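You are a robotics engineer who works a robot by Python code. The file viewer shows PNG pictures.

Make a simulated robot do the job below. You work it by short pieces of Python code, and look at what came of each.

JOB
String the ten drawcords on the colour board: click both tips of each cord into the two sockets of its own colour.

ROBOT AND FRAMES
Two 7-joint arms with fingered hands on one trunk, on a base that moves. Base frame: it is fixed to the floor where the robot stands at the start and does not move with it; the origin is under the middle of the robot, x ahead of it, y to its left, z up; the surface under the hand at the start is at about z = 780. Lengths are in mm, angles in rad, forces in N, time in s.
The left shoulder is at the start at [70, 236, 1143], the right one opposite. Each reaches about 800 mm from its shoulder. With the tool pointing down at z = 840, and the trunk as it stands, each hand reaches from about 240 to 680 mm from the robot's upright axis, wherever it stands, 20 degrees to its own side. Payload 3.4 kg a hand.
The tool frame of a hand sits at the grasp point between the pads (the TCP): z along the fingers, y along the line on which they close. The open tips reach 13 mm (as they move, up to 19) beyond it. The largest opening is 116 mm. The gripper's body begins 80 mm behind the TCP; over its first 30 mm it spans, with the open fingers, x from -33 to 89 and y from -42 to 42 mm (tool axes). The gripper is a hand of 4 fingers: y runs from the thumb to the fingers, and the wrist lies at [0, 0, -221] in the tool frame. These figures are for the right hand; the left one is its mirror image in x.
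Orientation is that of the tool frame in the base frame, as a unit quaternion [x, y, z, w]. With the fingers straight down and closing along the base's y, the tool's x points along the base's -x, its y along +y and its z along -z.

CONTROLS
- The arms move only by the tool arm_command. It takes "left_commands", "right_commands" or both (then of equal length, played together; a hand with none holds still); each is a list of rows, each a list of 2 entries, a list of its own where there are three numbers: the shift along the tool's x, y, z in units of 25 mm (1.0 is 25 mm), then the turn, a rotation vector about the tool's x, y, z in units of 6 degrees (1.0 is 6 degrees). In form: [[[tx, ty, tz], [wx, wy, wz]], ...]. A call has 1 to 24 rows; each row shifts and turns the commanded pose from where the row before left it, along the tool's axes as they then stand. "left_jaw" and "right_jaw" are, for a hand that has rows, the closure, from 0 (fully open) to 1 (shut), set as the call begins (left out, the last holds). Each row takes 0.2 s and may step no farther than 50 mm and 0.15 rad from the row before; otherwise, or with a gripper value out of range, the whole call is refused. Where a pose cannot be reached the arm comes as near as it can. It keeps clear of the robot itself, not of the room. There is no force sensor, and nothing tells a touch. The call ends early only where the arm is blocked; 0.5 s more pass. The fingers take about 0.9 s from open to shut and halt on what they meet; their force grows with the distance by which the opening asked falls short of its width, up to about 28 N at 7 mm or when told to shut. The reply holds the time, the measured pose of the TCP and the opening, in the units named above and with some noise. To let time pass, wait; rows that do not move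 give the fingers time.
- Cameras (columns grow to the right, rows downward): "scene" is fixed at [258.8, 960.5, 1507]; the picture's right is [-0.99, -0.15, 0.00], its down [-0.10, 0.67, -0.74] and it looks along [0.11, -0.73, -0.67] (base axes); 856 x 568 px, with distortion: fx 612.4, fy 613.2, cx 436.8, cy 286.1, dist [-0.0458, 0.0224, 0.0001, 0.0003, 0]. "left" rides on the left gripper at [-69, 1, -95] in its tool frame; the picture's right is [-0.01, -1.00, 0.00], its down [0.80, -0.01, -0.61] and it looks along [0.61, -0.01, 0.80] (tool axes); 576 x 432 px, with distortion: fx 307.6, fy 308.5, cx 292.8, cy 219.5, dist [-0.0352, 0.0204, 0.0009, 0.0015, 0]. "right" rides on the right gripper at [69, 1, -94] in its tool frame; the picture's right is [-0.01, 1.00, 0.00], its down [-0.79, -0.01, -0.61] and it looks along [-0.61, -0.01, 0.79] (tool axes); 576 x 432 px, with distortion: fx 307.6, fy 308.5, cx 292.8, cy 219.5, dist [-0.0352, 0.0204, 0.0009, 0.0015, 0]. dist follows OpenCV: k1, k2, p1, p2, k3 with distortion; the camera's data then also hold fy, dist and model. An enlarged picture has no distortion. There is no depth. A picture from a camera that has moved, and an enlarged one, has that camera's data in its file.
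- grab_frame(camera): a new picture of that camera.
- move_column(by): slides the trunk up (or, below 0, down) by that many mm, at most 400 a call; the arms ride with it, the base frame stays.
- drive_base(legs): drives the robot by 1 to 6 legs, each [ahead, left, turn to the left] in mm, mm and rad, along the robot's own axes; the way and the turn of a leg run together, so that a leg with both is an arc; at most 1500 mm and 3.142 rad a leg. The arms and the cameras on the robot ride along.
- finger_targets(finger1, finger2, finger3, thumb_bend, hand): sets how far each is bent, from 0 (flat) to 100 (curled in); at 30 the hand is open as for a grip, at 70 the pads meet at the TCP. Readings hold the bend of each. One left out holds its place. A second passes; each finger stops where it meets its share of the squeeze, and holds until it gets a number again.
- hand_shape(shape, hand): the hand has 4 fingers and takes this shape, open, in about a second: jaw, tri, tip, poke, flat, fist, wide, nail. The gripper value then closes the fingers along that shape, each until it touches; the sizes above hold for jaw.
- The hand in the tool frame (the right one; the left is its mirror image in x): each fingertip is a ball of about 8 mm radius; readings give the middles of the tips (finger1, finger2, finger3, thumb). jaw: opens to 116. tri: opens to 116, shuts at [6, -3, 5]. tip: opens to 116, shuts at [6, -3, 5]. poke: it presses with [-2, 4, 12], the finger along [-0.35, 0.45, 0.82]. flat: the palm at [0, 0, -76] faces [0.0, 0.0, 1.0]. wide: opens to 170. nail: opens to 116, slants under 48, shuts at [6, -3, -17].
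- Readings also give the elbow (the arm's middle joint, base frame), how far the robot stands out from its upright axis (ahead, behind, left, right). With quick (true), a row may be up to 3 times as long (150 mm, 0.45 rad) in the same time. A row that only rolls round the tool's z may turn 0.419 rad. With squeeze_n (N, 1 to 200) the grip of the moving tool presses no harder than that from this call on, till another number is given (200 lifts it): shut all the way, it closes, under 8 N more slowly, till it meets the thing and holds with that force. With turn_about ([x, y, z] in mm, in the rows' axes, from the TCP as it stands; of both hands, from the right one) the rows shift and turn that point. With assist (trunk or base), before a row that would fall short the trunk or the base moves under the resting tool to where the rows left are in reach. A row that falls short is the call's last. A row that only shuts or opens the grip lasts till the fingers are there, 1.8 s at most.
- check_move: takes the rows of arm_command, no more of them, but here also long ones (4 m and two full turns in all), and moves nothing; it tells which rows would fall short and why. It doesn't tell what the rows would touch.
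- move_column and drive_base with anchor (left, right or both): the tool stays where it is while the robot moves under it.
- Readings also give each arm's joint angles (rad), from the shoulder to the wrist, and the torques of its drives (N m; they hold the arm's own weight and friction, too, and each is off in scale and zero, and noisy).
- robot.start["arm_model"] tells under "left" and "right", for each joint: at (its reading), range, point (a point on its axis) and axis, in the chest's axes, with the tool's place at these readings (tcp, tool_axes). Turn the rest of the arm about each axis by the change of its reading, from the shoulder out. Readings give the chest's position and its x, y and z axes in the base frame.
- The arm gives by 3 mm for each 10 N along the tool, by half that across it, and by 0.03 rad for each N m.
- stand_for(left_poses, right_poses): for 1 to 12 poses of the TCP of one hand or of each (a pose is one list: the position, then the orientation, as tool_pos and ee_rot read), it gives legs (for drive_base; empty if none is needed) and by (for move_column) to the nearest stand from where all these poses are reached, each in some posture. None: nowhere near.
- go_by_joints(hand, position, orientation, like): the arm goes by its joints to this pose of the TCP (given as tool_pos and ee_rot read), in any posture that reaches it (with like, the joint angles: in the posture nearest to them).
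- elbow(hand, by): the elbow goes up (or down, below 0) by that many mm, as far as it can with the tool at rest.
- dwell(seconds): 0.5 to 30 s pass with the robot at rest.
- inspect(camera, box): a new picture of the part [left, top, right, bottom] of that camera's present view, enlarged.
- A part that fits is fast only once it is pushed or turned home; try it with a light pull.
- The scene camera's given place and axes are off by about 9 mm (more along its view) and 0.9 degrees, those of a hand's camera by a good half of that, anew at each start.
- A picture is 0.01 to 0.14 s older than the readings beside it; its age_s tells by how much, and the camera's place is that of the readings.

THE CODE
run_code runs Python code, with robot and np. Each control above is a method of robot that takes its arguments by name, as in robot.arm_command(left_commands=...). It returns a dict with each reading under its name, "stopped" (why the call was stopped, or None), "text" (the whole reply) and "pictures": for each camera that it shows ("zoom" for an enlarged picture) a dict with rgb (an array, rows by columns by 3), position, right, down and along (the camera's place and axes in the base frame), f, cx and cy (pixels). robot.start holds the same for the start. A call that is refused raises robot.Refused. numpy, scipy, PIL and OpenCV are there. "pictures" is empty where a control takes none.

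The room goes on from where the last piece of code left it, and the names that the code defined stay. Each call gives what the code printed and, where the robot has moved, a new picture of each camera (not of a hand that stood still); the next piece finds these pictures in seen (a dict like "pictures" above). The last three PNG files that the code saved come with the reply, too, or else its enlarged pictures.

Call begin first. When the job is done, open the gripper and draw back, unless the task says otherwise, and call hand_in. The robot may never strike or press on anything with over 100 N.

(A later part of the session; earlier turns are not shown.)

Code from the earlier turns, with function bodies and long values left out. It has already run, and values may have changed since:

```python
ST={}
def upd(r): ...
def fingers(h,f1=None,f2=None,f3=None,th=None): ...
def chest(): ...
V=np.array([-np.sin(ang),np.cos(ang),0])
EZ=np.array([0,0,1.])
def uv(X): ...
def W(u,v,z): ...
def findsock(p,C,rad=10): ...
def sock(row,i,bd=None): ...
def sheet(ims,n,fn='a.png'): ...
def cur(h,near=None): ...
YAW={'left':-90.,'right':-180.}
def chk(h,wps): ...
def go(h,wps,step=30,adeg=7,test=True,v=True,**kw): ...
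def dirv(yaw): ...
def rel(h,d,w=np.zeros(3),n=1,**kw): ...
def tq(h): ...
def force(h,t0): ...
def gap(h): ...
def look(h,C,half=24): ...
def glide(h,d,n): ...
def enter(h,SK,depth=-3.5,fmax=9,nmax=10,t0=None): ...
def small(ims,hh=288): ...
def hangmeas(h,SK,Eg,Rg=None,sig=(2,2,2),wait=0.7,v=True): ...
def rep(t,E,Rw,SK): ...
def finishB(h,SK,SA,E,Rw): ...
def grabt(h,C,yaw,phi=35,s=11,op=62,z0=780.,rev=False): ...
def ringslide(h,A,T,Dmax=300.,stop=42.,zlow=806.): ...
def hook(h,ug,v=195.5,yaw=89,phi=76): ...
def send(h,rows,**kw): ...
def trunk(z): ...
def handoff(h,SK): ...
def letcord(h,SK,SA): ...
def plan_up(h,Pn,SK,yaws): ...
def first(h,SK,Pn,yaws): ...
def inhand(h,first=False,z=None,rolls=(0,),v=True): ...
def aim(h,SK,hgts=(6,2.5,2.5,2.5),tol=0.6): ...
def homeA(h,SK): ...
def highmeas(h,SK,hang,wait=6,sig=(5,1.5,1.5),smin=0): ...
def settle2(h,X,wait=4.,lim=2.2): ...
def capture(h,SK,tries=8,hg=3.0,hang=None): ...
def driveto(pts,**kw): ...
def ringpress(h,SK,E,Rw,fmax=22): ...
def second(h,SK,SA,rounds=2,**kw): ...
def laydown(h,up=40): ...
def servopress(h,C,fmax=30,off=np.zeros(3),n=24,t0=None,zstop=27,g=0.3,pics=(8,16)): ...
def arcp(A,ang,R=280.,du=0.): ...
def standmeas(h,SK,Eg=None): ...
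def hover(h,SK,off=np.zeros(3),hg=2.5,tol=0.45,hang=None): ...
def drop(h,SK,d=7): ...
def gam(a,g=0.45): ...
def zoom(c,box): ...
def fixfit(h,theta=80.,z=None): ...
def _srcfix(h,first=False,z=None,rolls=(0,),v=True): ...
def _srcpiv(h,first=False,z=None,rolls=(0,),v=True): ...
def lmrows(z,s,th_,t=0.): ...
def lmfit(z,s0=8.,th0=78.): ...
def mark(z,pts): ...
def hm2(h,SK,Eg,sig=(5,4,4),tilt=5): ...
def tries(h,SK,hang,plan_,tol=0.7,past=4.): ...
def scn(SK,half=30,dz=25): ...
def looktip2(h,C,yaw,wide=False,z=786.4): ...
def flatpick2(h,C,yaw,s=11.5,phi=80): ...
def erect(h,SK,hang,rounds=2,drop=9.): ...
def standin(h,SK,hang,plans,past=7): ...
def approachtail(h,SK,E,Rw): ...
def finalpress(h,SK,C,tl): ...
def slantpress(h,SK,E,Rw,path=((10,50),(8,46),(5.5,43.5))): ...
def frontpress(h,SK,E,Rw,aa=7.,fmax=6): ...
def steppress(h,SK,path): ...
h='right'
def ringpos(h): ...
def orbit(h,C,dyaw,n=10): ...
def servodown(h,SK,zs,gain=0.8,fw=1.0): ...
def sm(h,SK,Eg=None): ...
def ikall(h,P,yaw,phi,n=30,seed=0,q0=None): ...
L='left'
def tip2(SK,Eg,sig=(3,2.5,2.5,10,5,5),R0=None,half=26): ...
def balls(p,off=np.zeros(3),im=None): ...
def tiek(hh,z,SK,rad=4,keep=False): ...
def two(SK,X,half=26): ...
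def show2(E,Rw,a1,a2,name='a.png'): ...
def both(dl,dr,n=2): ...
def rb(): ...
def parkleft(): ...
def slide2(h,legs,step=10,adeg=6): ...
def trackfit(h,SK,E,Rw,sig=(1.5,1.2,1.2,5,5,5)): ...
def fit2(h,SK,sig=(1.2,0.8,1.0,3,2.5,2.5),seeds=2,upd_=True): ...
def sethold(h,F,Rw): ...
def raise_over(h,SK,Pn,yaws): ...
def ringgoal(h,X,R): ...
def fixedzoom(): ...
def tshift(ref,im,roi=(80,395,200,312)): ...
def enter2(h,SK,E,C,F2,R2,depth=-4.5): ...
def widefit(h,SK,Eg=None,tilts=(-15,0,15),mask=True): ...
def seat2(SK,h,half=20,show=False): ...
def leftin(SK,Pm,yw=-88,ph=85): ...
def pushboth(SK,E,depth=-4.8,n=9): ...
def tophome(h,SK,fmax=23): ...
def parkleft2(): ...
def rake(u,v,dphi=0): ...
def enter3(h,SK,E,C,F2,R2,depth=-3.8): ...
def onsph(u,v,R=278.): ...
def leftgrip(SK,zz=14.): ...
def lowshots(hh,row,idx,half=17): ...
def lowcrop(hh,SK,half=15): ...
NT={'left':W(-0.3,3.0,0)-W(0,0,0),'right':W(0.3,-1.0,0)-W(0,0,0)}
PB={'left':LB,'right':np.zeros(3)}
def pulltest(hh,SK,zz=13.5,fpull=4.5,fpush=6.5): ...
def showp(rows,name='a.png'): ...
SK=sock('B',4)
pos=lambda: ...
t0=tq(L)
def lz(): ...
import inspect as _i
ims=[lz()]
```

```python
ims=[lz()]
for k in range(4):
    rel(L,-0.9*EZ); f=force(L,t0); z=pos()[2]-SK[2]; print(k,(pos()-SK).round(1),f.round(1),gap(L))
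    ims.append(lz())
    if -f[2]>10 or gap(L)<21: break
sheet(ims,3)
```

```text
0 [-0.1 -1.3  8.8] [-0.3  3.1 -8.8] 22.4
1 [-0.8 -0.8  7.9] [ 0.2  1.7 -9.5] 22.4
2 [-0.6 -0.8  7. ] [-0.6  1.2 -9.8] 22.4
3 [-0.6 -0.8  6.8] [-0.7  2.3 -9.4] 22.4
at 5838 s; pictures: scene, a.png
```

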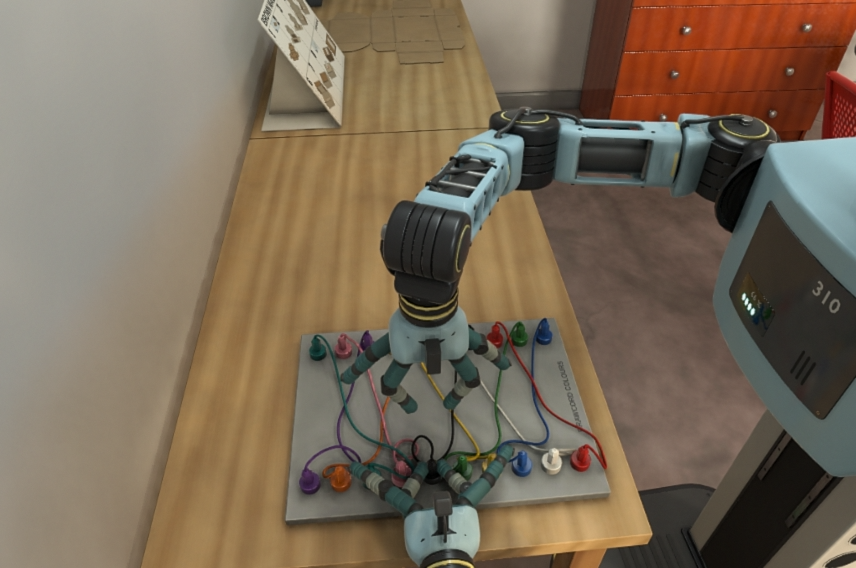

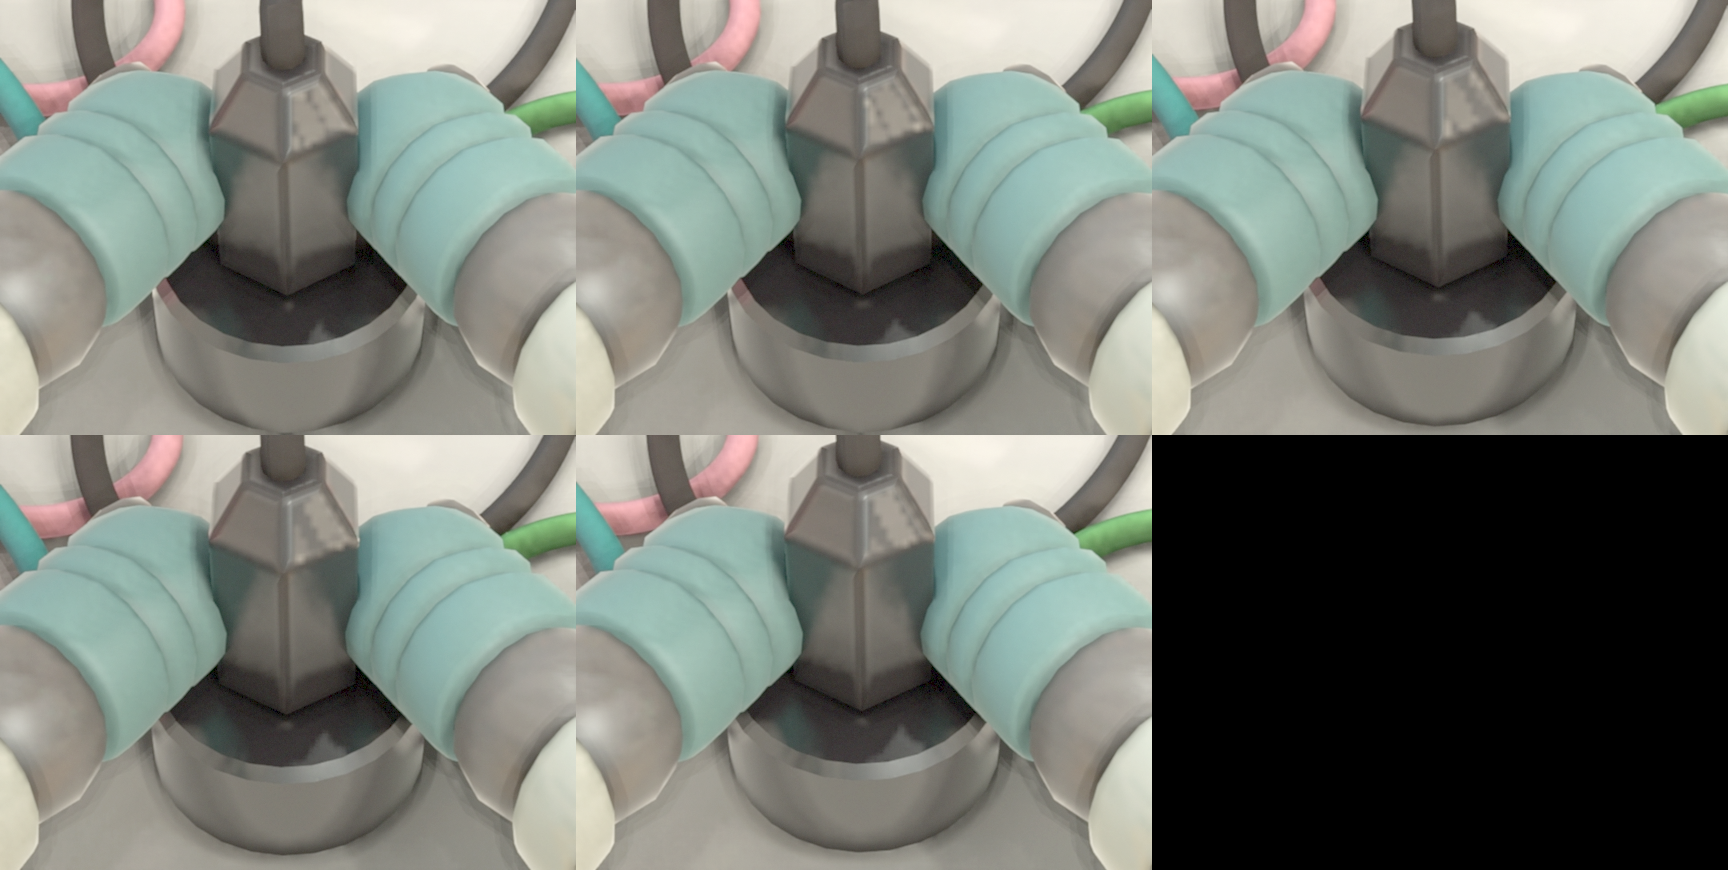

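```python
rel(L,1.6*EZ); print(force(L,t0).round(1))
fingers(L,f2=71,f3=71); print(gap(L)); i1=lz()
fingers(L,f2=64,f3=64); i2=lz()
a=dirv(YAW[L])
glide(L,-15*a+6*EZ,5); glide(L,-35*a+4*EZ,8)
i3=look(L,SK+10*EZ,20)['rgb']
sheet([i1,i2,i3],3)
```

```text
[-1.9  4.4 -7.8]
24.0
at 5844 s; pictures: scene, left, a.png
```

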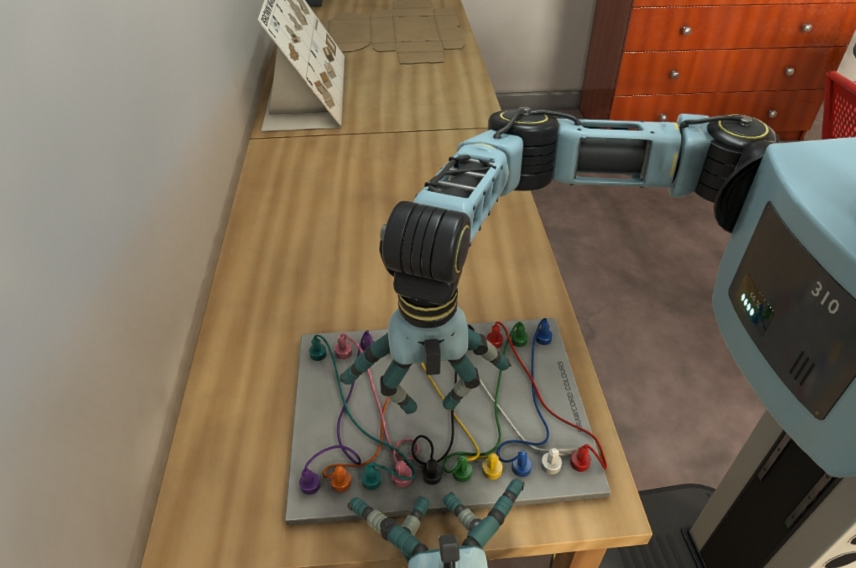

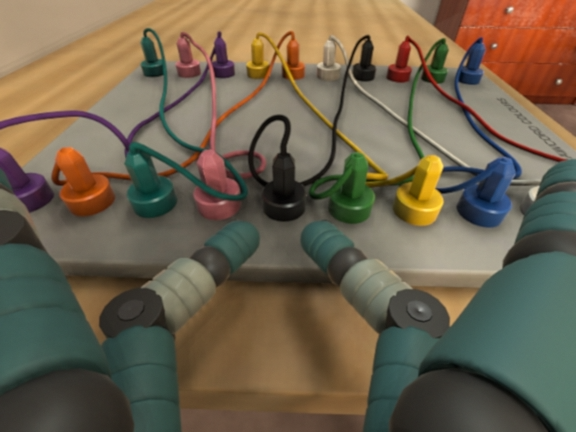

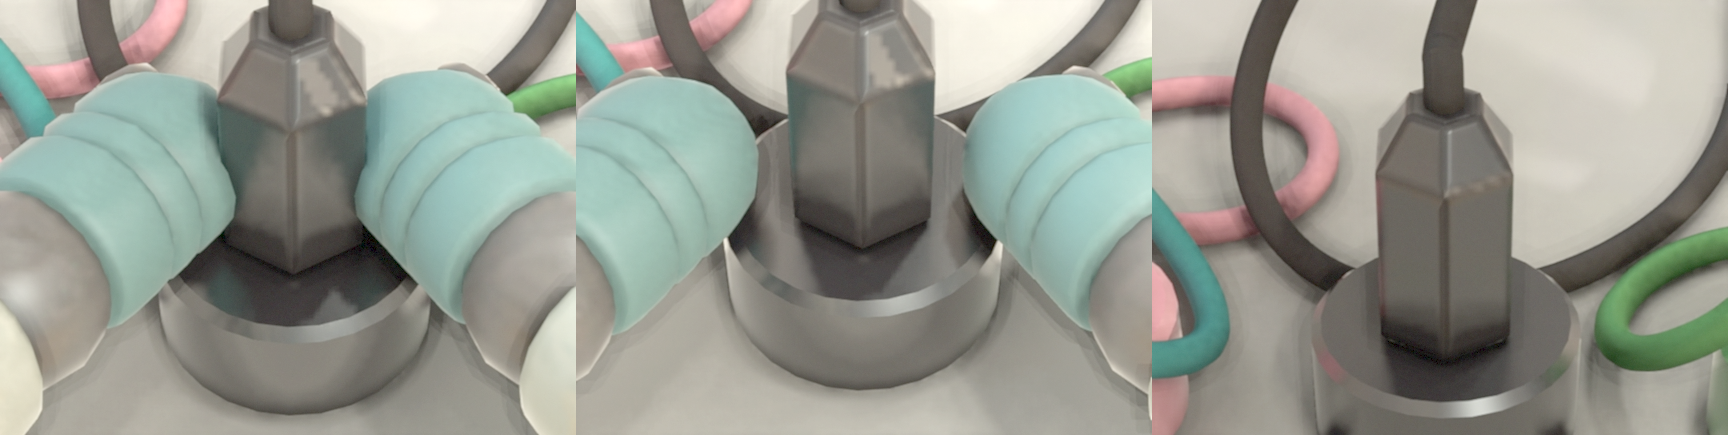

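```python
go(L,[(W(440,560,835),-88,88),(W(440,625,790),-88,98)])
ims=[lowcrop(L,sock('B',i)) for i in range(10)]
sheet(ims,5)
```

```text
left pinch [440.59 625.95 789.12] err [ 0.59  0.95 -0.88] yaw -87.9 phi 98.1 q [ 0.53  0.44 -0.38  0.84  2.26 -1.67 -0.27] elb [146. 805. 886.]
at 5845 s; pictures: scene, left, a.png
```

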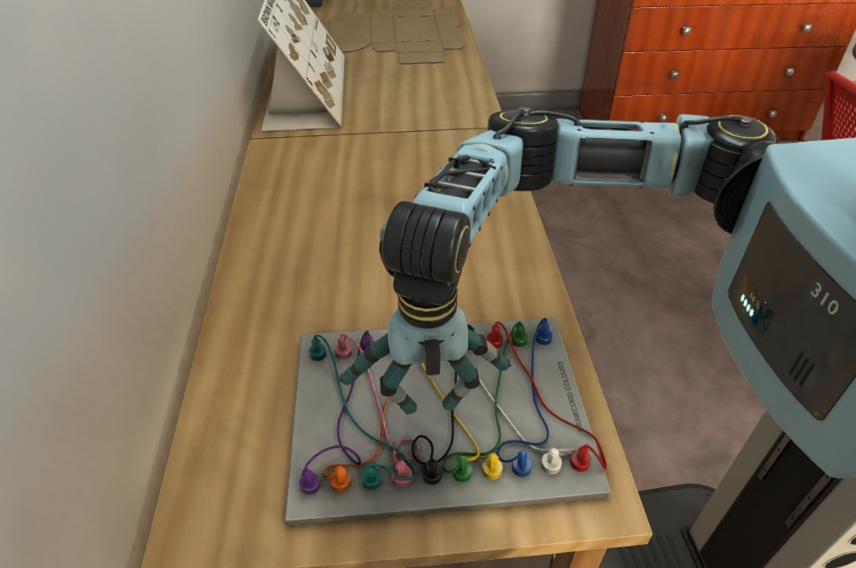

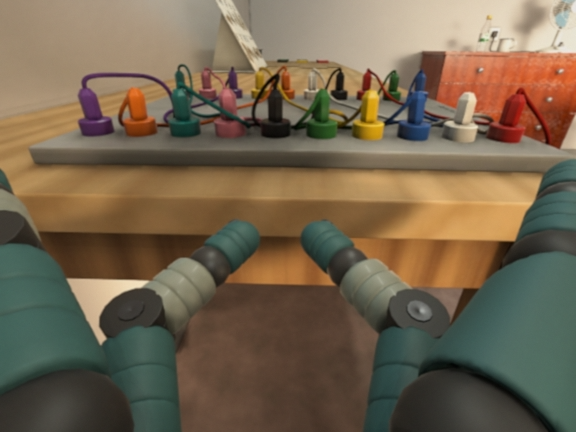

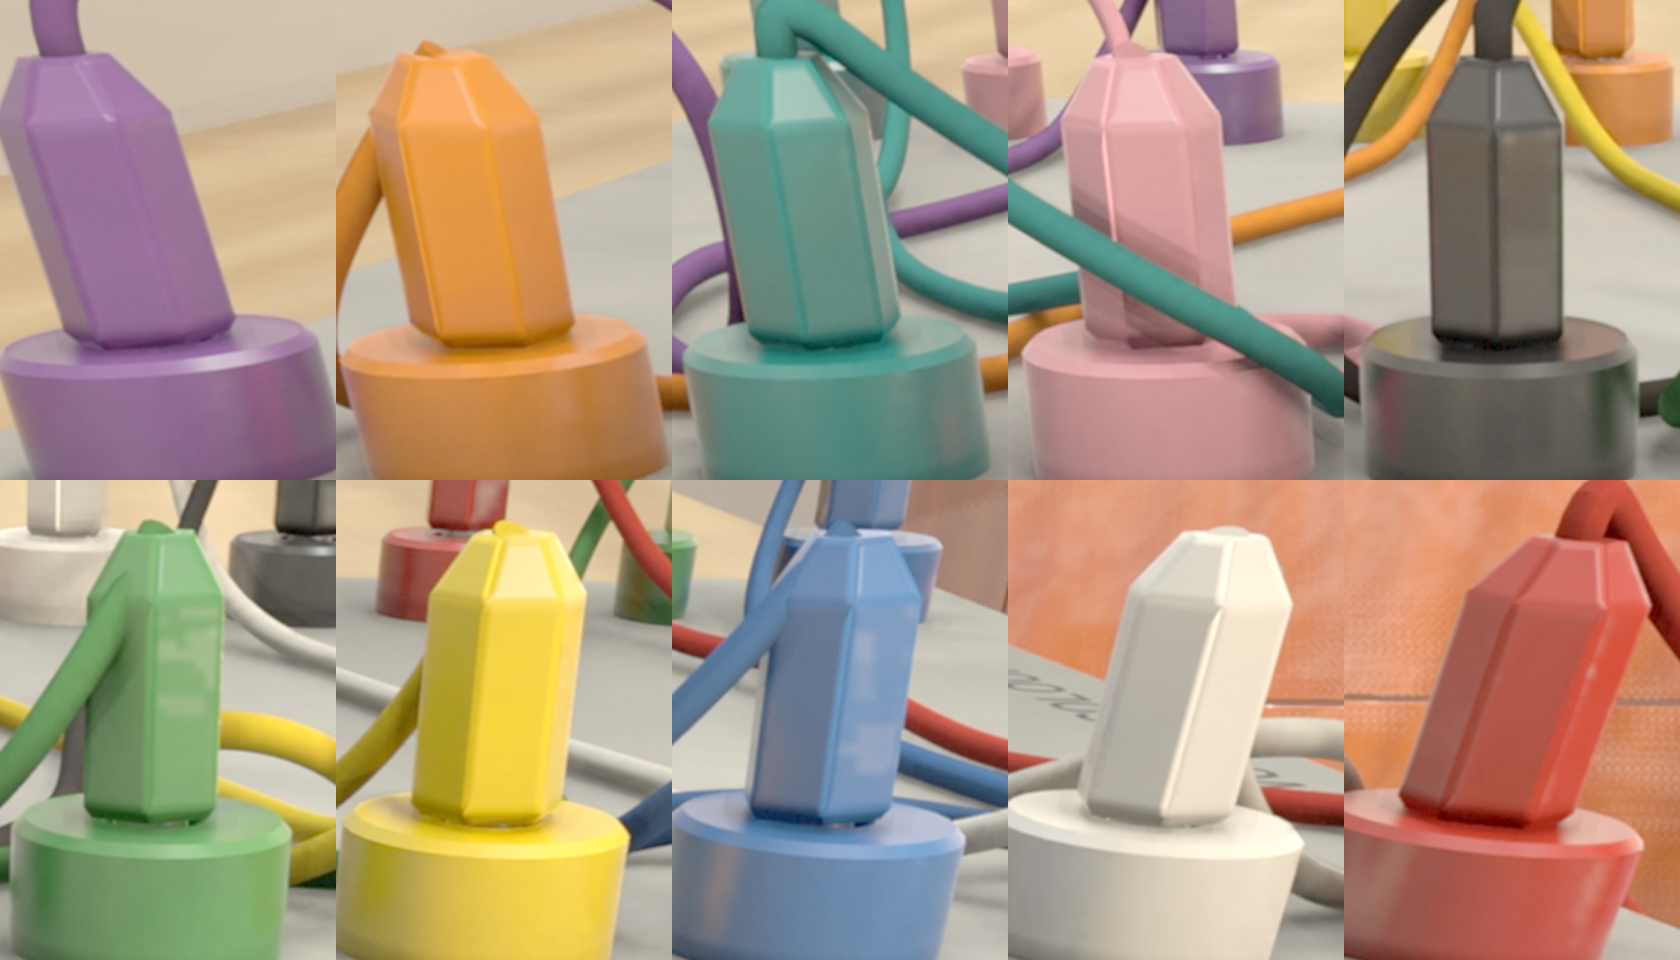

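```python
def pinchpush(hh,SK,zz=14.5,fpush=8.5,n=8):
    a=dirv(YAW[hh]); pos=lambda: ringpos(hh)+PB[hh]
    fingers(hh,f2=64,f3=64); glide(hh,SK-50*a+(zz+8)*EZ-pos(),10)
    z=look(hh,SK+8*EZ,26); C,sc=findsock(z,SK+NT[hh],3.0); off=0.6*(C-SK-NT[hh]); i0=look(hh,SK+10*EZ,20)['rgb']
    print('off',uv(off).round(1))
    glide(hh,SK+off-14*a+zz*EZ-pos(),6); glide(hh,SK+off+zz*EZ-pos(),5)
    fingers(hh,f2=72,f3=72); fingers(hh,f2=74,f3=74); g=gap(hh); t0=tq(hh); log=[]
    ip=look(hh,SK+10*EZ,20)['rgb']
    if g>21:
        for k in range(n):
            rel(hh,-1.1*EZ); f=force(hh,t0); log.append((pos()[2]-SK[2],f[2]))
            if -f[2]>fpush or gap(hh)<21 or log[-1][0]<8.5: break
        print(' gap %.1f push'%g,' '.join('%.1f/%.1f'%l for l in log))
        ip=look(hh,SK+10*EZ,20)['rgb']
        rel(hh,1.2*EZ)
    else: print(' missed',g)
    fingers(hh,f2=71,f3=71); fingers(hh,f2=64,f3=64); glide(hh,-15*a+5*EZ,5); glide(hh,-35*a+4*EZ,8)
    return [i0,ip,look(hh,SK+10*EZ,20)['rgb']]
SK=sock('B',5)
go(L,[(W(430,600,835),-88,88),(SK-60*dirv(-88)+26*EZ,-88,83)])
ims=pinchpush(L,SK)
sheet(ims,3)
```

```text
left pinch [411.77 525.86 832.5 ] err [-0.61 -1.46  0.51] yaw -87.9 phi 83.1 q [ 0.38  0.56 -0.48  1.55  2.07 -1.22  0.13] elb [109. 830. 878.]
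off [0.6 0.6 0. ]
 gap 23.2 push 13.4/-3.5 13.2/-4.4 14.0/-6.1 12.9/-8.8
at 5861 s; pictures: scene, left, a.png
```

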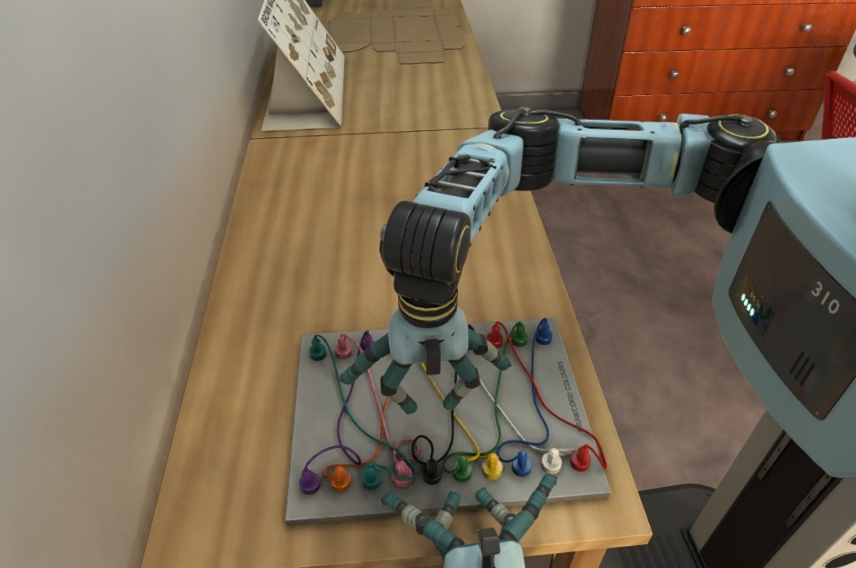

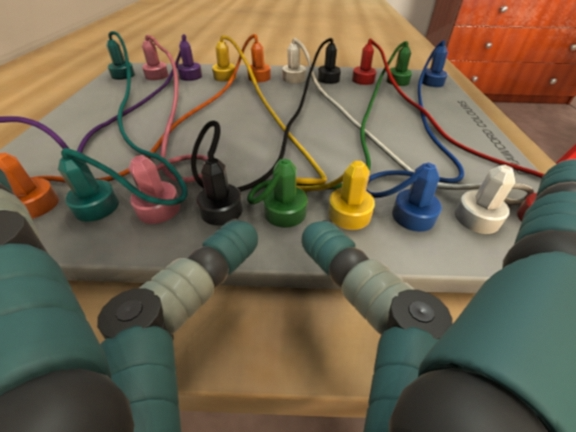

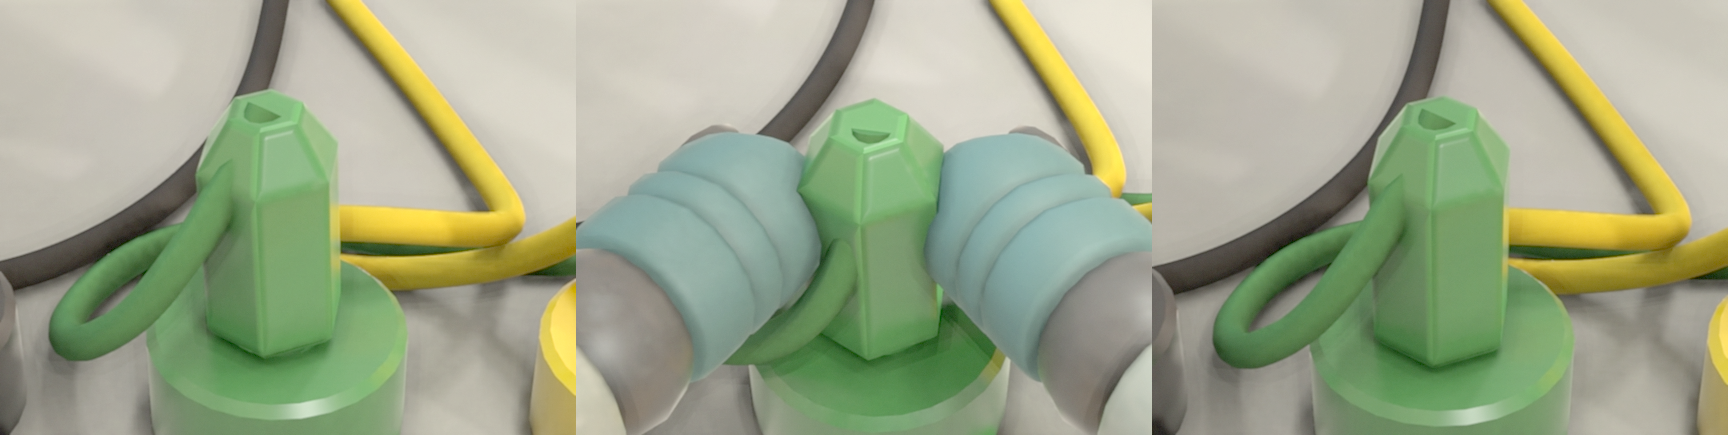

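```python
for i in [6,7,8,9,2,1,0]:
    S=sock('B',i); print(i, chk(L,[(S-55*dirv(-88)+24*EZ,-88,83),(S+12*EZ,-88,83)]))
SK=sock('B',6)
go(L,[(SK-55*dirv(-88)+24*EZ,-88,83)])
ims=pinchpush(L,SK)
sheet(ims,3)
```

```text
6 (True, 'every row is in reach')
7 (True, 'every row is in reach')
8 (True, 'every row is in reach')
9 (True, 'every row is in reach')
2 (True, 'every row is in reach')
1 (False, 'left hand would fall short: row 4, 6 (row 4: the arm is stretched; short by 17.0 mm and 0.0 rad; the last pose is in reach with the trunk moved by -100.0 mm; with assist the robot looks for a place from which the rows are in reach)')
0 (False, 'left hand would fall short: row 4, 5, 7 (row 4: the arm is stretched; short by 18.0 mm and 0.0 rad; no clear posture reaches the last pose from here; it does with the base 100.0 mm ahead and 0.0 to the left and the trunk moved by -150.0; it does with the tool turned by [0.017, -0.052, 0.524] rad about the base axes; with assist the robot looks for a place from which the rows are in reach)')
left pinch [374.21 522.51 830.4 ] err [0.63 0.44 0.41] yaw -87.7 phi 83.3 q [ 0.24  0.62 -0.46  1.73  2.06 -1.15  0.14] elb [ 76. 846. 876.]
off [-0.1 -0.5  0. ]
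 gap 24.6 push 14.9/-3.6 14.8/-3.6 13.1/-5.5 12.9/-3.4 13.0/-5.6 13.0/-6.7 11.2/-7.6 10.9/-8.0
at 5879 s; pictures: scene, left, a.png
```

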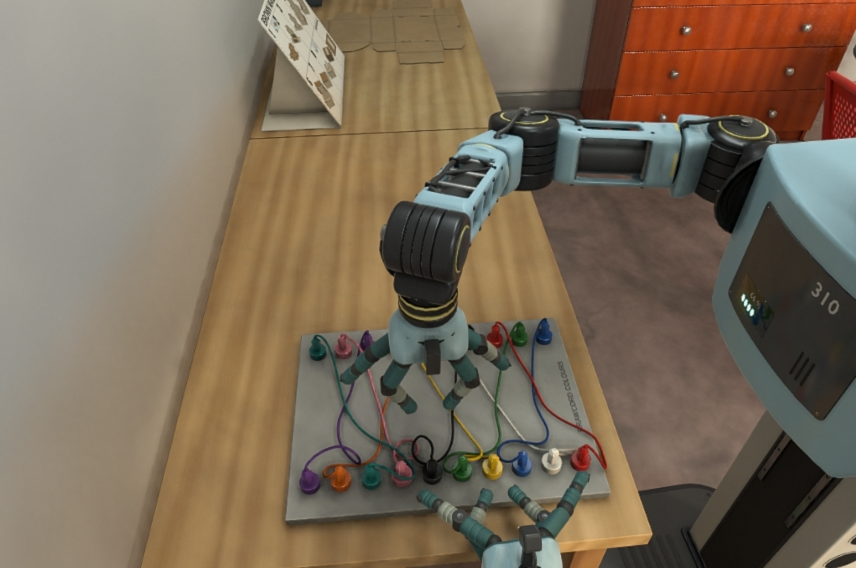

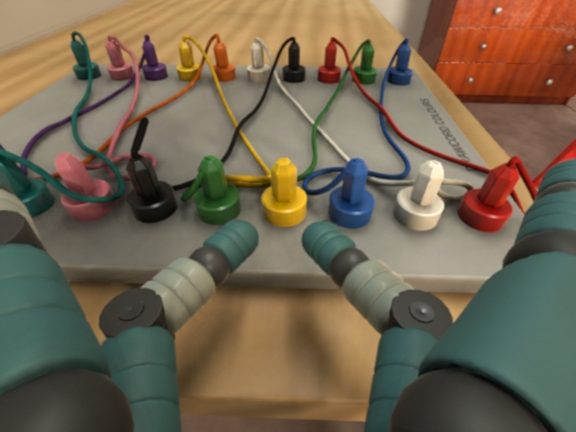

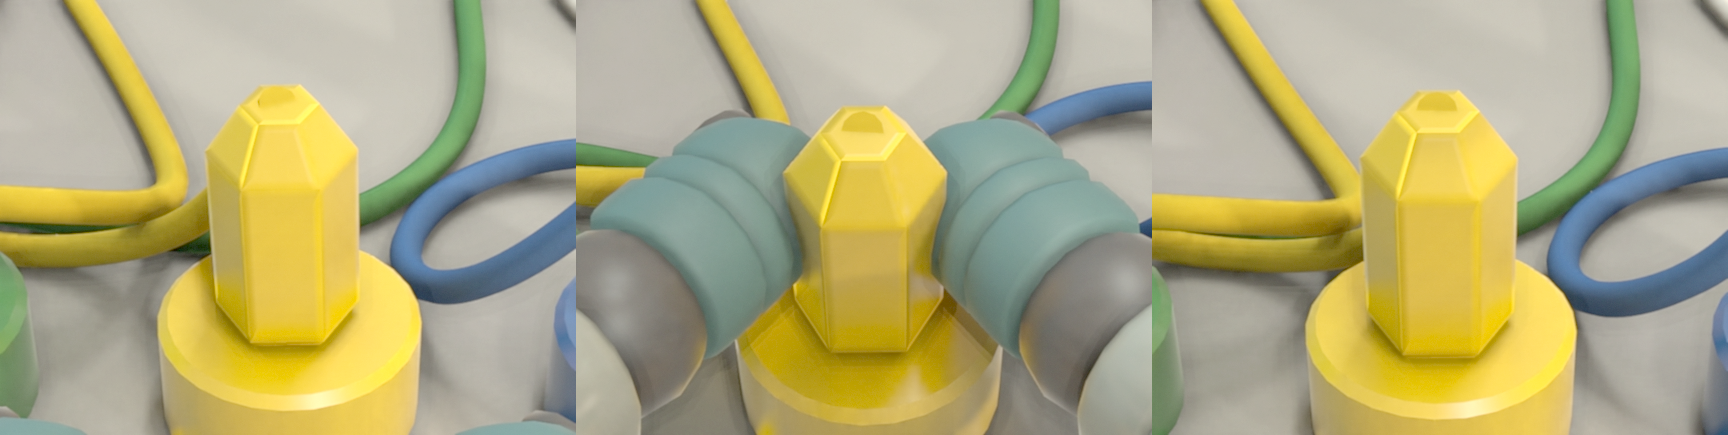

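```python
ims=[]
for i in [7,8]:
    SK=sock('B',i)
    go(L,[(SK-55*dirv(-88)+24*EZ,-88,83)],v=False)
    ims+=pinchpush(L,SK)
sheet(ims,3)
```

```text
off [-0.  -0.2  0. ]
 gap 23.7 push 14.6/-3.0 14.5/-3.4 14.0/-5.8 12.6/-8.5 12.3/-9.8
off [0.2 0.4 0. ]
 gap 24.5 push 13.2/-3.8 12.0/-3.6 11.5/-6.9 10.7/-6.8 10.5/-8.7
at 5912 s; pictures: scene, left, a.png
```

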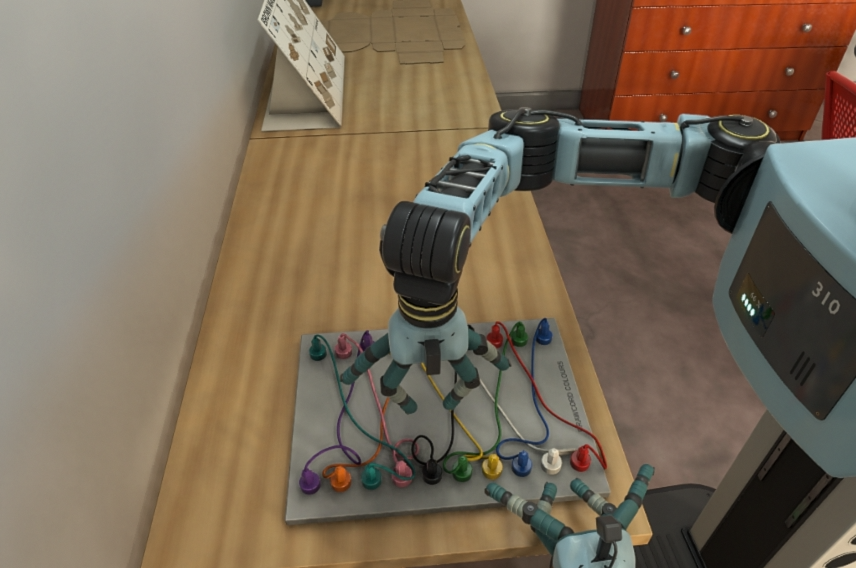

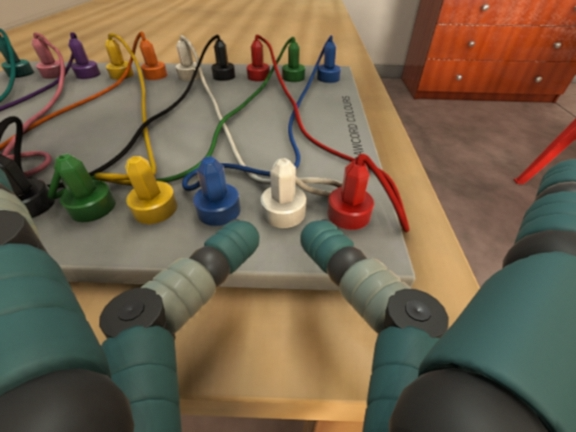

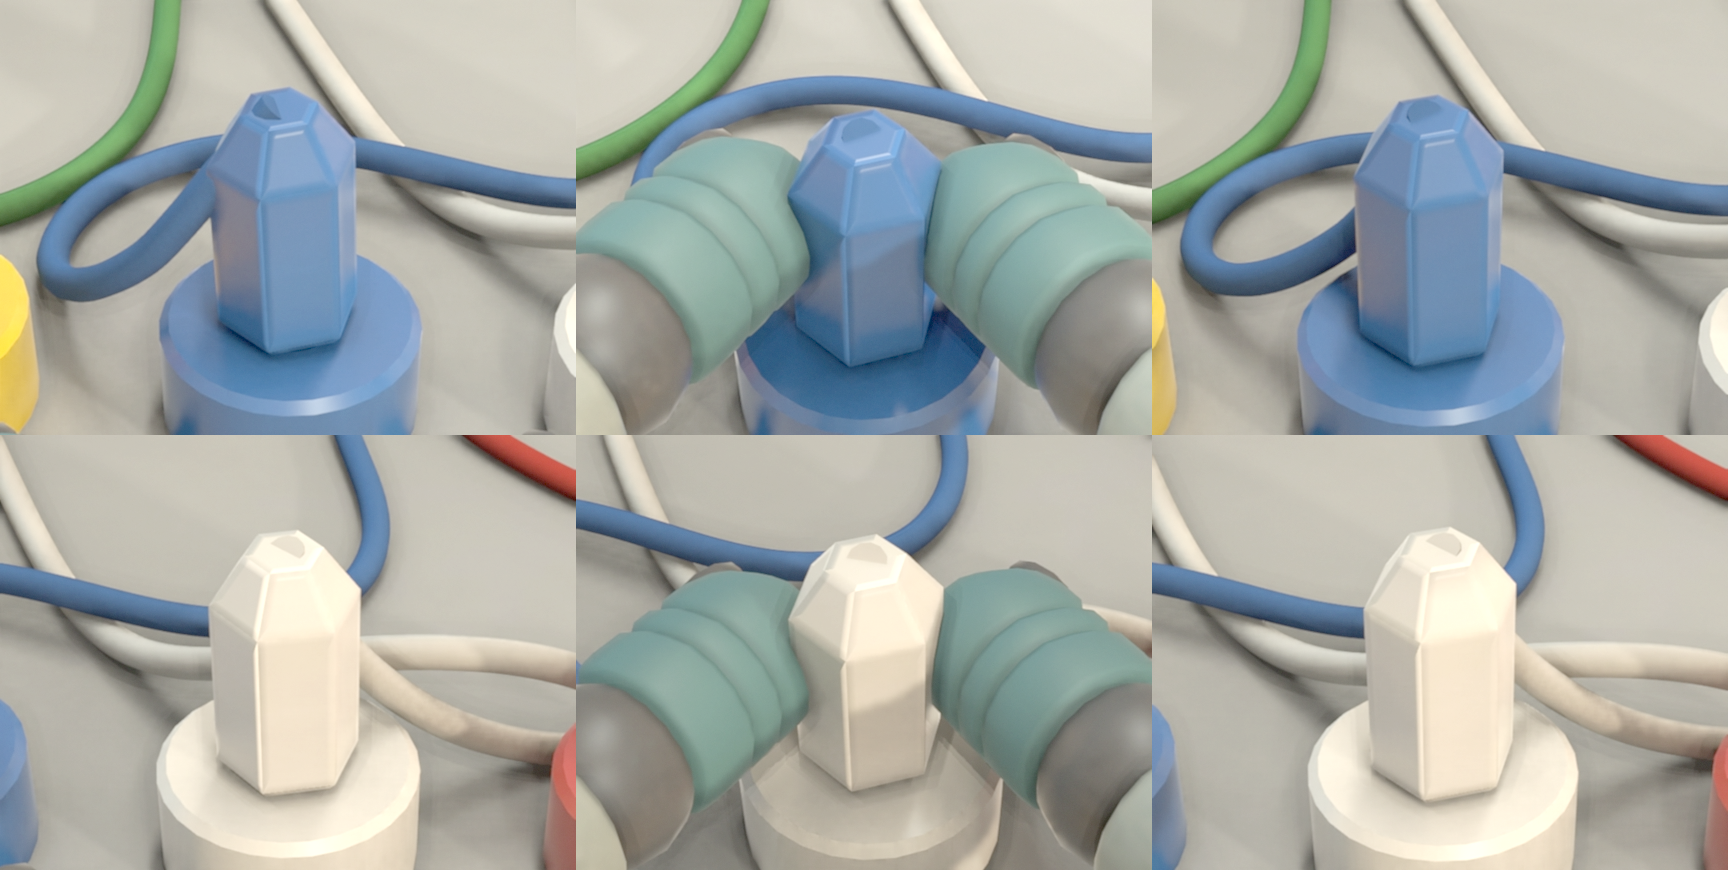

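```python
go(L,[(W(330,560,850),-88,86),(W(400,590,850),-88,92)])
ims=[lowcrop(L,sock('A',i)) for i in range(10)]
sheet(ims,5)
```

```text
left pinch [401.14 588.51 851.6 ] err [ 1.14 -1.49  1.6 ] yaw -88.1 phi 92.3 q [ 0.29  0.61 -0.34  1.48  2.26 -1.38  0.01] elb [ 87. 845. 882.]
at 5914 s; pictures: scene, left, a.png
```

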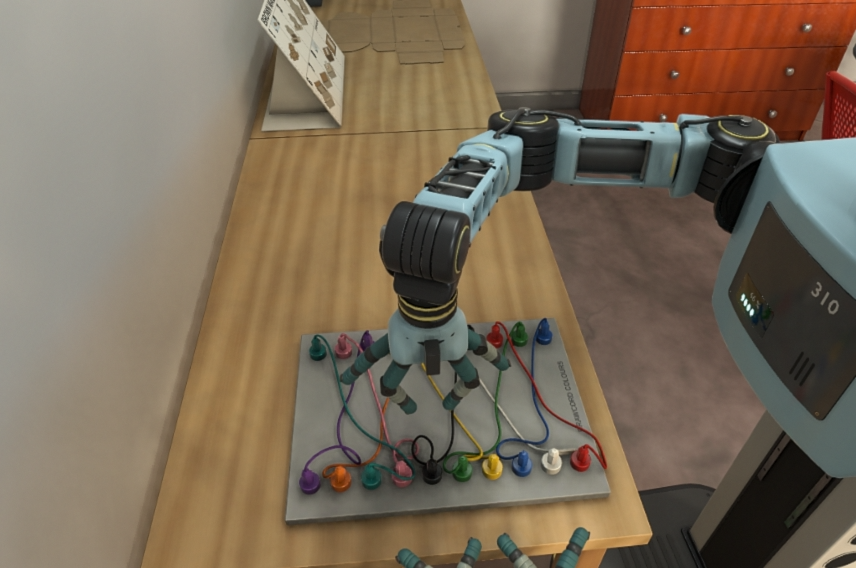

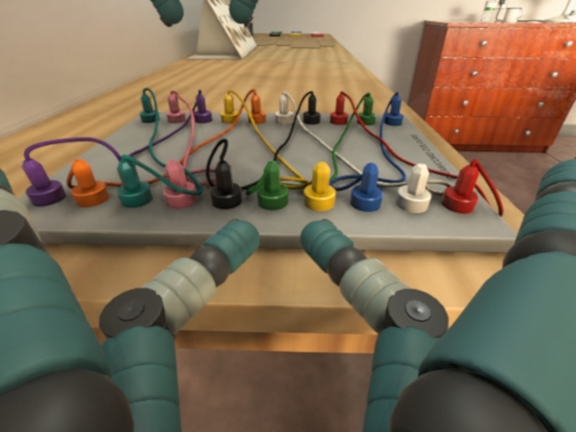

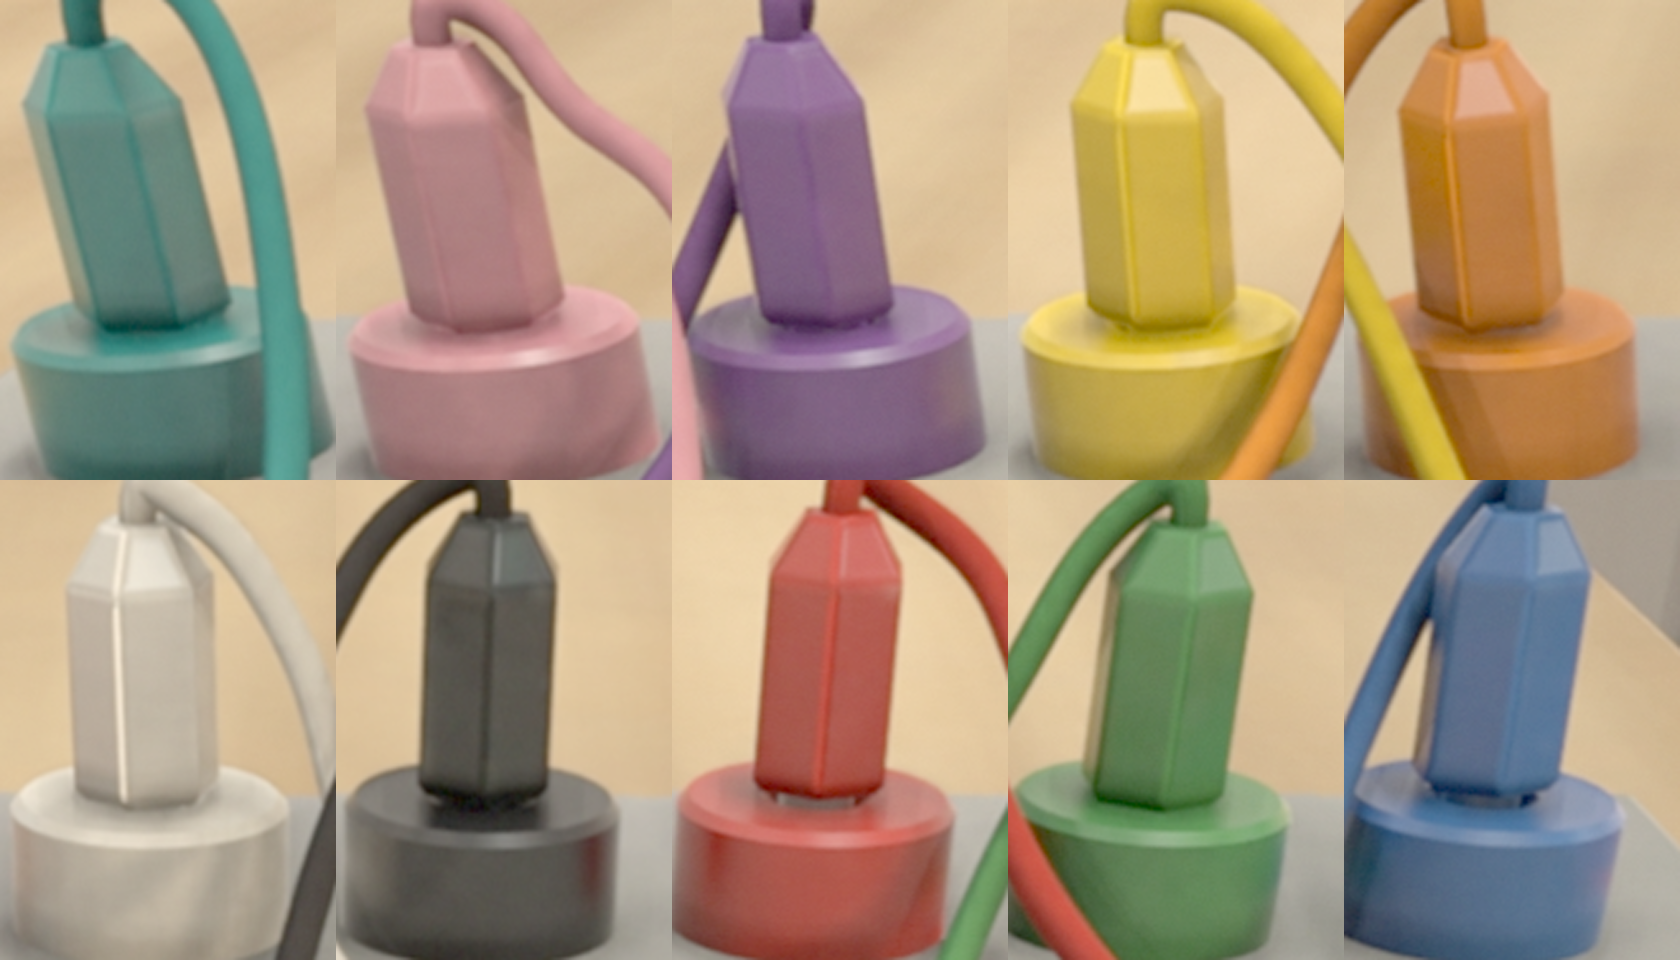

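```python
import linecache
cnt=0
for k in range(393,300,-1):
    s=''.join(linecache.getlines('code%d'%k))
    if 'parkleft2()' in s and 'driveto' in s:
        print('#####',k); print(s[:900]); cnt+=1
        if cnt>=3: break
```

```text
##### 381
at 5914 s; pictures: none, as the robot has not moved
```

```python
go(L,[(W(400,640,880),-85,85)],v=False)
for i in (9,7,6,4,2):
    print(i,[(round(o[0],2),o[1].round(2),o[2]) for o in ikall(h,sock('A',i)+13*EZ,90,80,n=10)][:3])
wp=[(W(330,330,940),180,0),(W(340,220,930),110,15),(W(340,180,900),90,55)]
print(chk(h,wp))
print(ST['right_joint angles'],chest()[0])
```

```text
9 [(np.float64(0.53), array([-0.15,  1.72, -0.71,  1.98,  0.05,  1.08,  2.27]), array([  78.,  -50., 1109.])), (np.float64(0.46), array([-0.57,  0.66,  0.4 ,  1.98,  2.15, -1.54, -0.  ]), array([-44.,  40., 900.])), (np.float64(0.23), array([-0.78,  2.09, -0.34,  1.98, -2.63, -1.19, -1.27]), array([ 160.,  -13., 1162.]))]
7 [(np.float64(0.51), array([-0.22,  0.77,  0.15,  1.74,  2.18, -1.5 ,  0.01]), array([ 34.,  26., 897.])), (np.float64(0.43), array([ 0.75,  1.45, -1.37,  1.74, -0.14,  1.14,  2.57]), array([  98.,  -44., 1051.])), (np.float64(0.0), array([-0.14,  0.49,  0.32,  1.74, -1.21,  1.73, -3.  ]), array([ 39.,  84., 852.]))]
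6 [(np.float64(0.5), array([-0.02,  0.78,  0.02,  1.59,  2.18, -1.51,  0.01]), array([ 73.,  30., 896.])), (np.float64(0.39), array([ 0.98,  1.34, -1.56,  1.59, -0.12,  1.18,  2.61]), array([ 128.,  -33., 1041.])), (np.float64(0.0), array([-1.15,  2.18,  0.15,  1.59,  0.57,  1.29,  2.12]), array([ 208.,   10., 1130.]))]
4 [(np.float64(0.43), array([ 0.39,  0.72, -0.22,  1.21,  2.14, -1.58, -0.03]), array([152.,  53., 907.])), (np.float64(0.36), array([ 1.18,  1.08, -1.72,  1.2 , -0.05,  1.31,  2.64]), array([ 192.,    3., 1028.])), (np.float64(0.02), array([ 1.66,  0.12,  2.54,  1.21, -1.48, -1.99, -1.12]), array([ 309.,  190., 1091.]))]
2 [(np.float64(0.3), array([ 1.17,  0.66, -1.64,  0.49, -0.08,  1.61,  2.7 ]), array([260.,  91., 998.])), (np.float64(0.26), array([ 0.89,  0.51, -0.39,  0.49,  1.99, -1.75, -0.24]), array([250., 110., 959.])), (np.float64(0.17), array([ 1.33,  0.61, -2.26,  0.49, -2.69, -1.63, -0.56]), array([ 270.,   99., 1017.]))]
(True, 'every row is in reach')
[1.555, 0.332, -1.344, 1.438, 1.518, -1.785, -2.011] [-156.1  427.5 1090.6]
at 5915 s; pictures: scene, left
```

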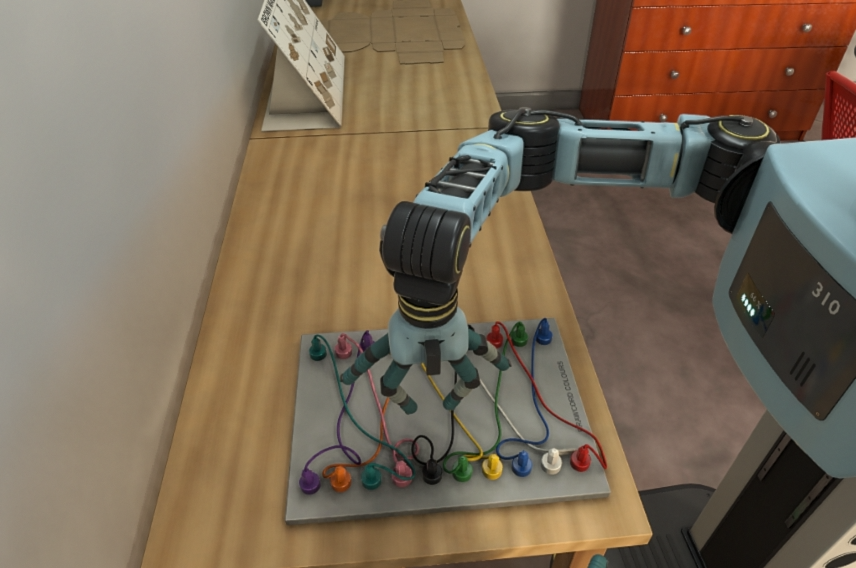

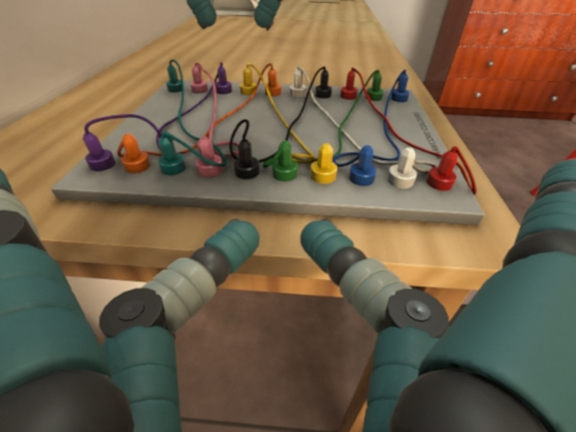

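```python
go(h,wp[:1]); go(h,wp[1:2]); go(h,wp[2:])
fingers(h,f2=64,f3=64)
SK=sock('A',7)
print(chk(h,[(SK-70*dirv(90)+45*EZ,90,78),(SK-55*dirv(90)+24*EZ,90,80),(SK+12*EZ,90,80)]))
```

```text
right pinch [329.99 328.68 941.61] err [-0.01 -1.32  1.61] yaw 180.3 phi -0.0 q [ 1.59  0.89 -1.32  2.25  1.75 -1.76 -0.13] elb [ 241.   36. 1102.]
right pinch [341.72 220.14 929.18] err [ 1.72  0.14 -0.82] yaw 110.3 phi 14.9 q [ 1.48  1.33 -1.27  2.16  1.9  -1.63  0.58] elb [ 149.  -34. 1094.]
right pinch [337.61 179.65 899.86] err [-2.39 -0.35 -0.14] yaw 89.5 phi 55.0 q [ 1.25  1.73 -1.41  1.96  2.53 -1.23  0.04] elb [  39.  -56. 1100.]
(False, 'right hand would fall short: row 3, 4, 5, 6 (row 3: joint 5 at its end (1 is at the shoulder); short by 13.0 mm and 0.105 rad; another posture of the arm reaches the last pose; with assist the robot looks for a place from which the rows are in reach)')
at 5924 s; pictures: scene, right
```

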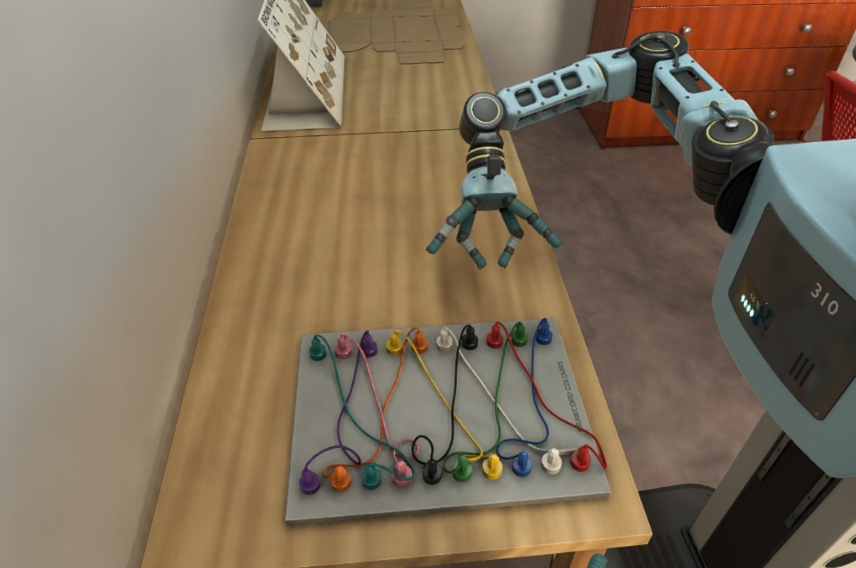

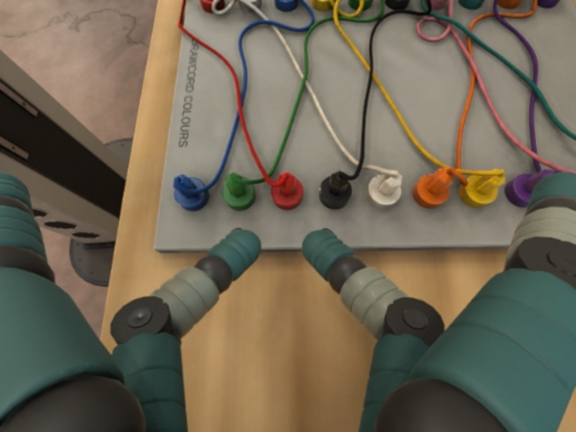

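```python
upd(robot.elbow(hand=h,by=-150.)); print(ST['right_joint angles'],uv(np.array(ST['right_elbow'])),uv(cur(h)[0]))
print(chk(h,[(SK-70*dirv(90)+45*EZ,90,78),(SK-55*dirv(90)+24*EZ,90,80),(SK+12*EZ,90,80)]))
```

```text
[2.592, 1.897, -2.548, 1.96, 2.243, -1.426, 0.258] [  36.87  -46.45 1018.2 ] [337.79 179.96 899.68]
(False, 'right hand would fall short: row 3, 4, 5, 6 (row 3: joint 3, 5 at its end (1 is at the shoulder); short by 7.0 mm and 0.052 rad; another posture of the arm reaches the last pose; with assist the robot looks for a place from which the rows are in reach)')
at 5926 s; pictures: scene
```

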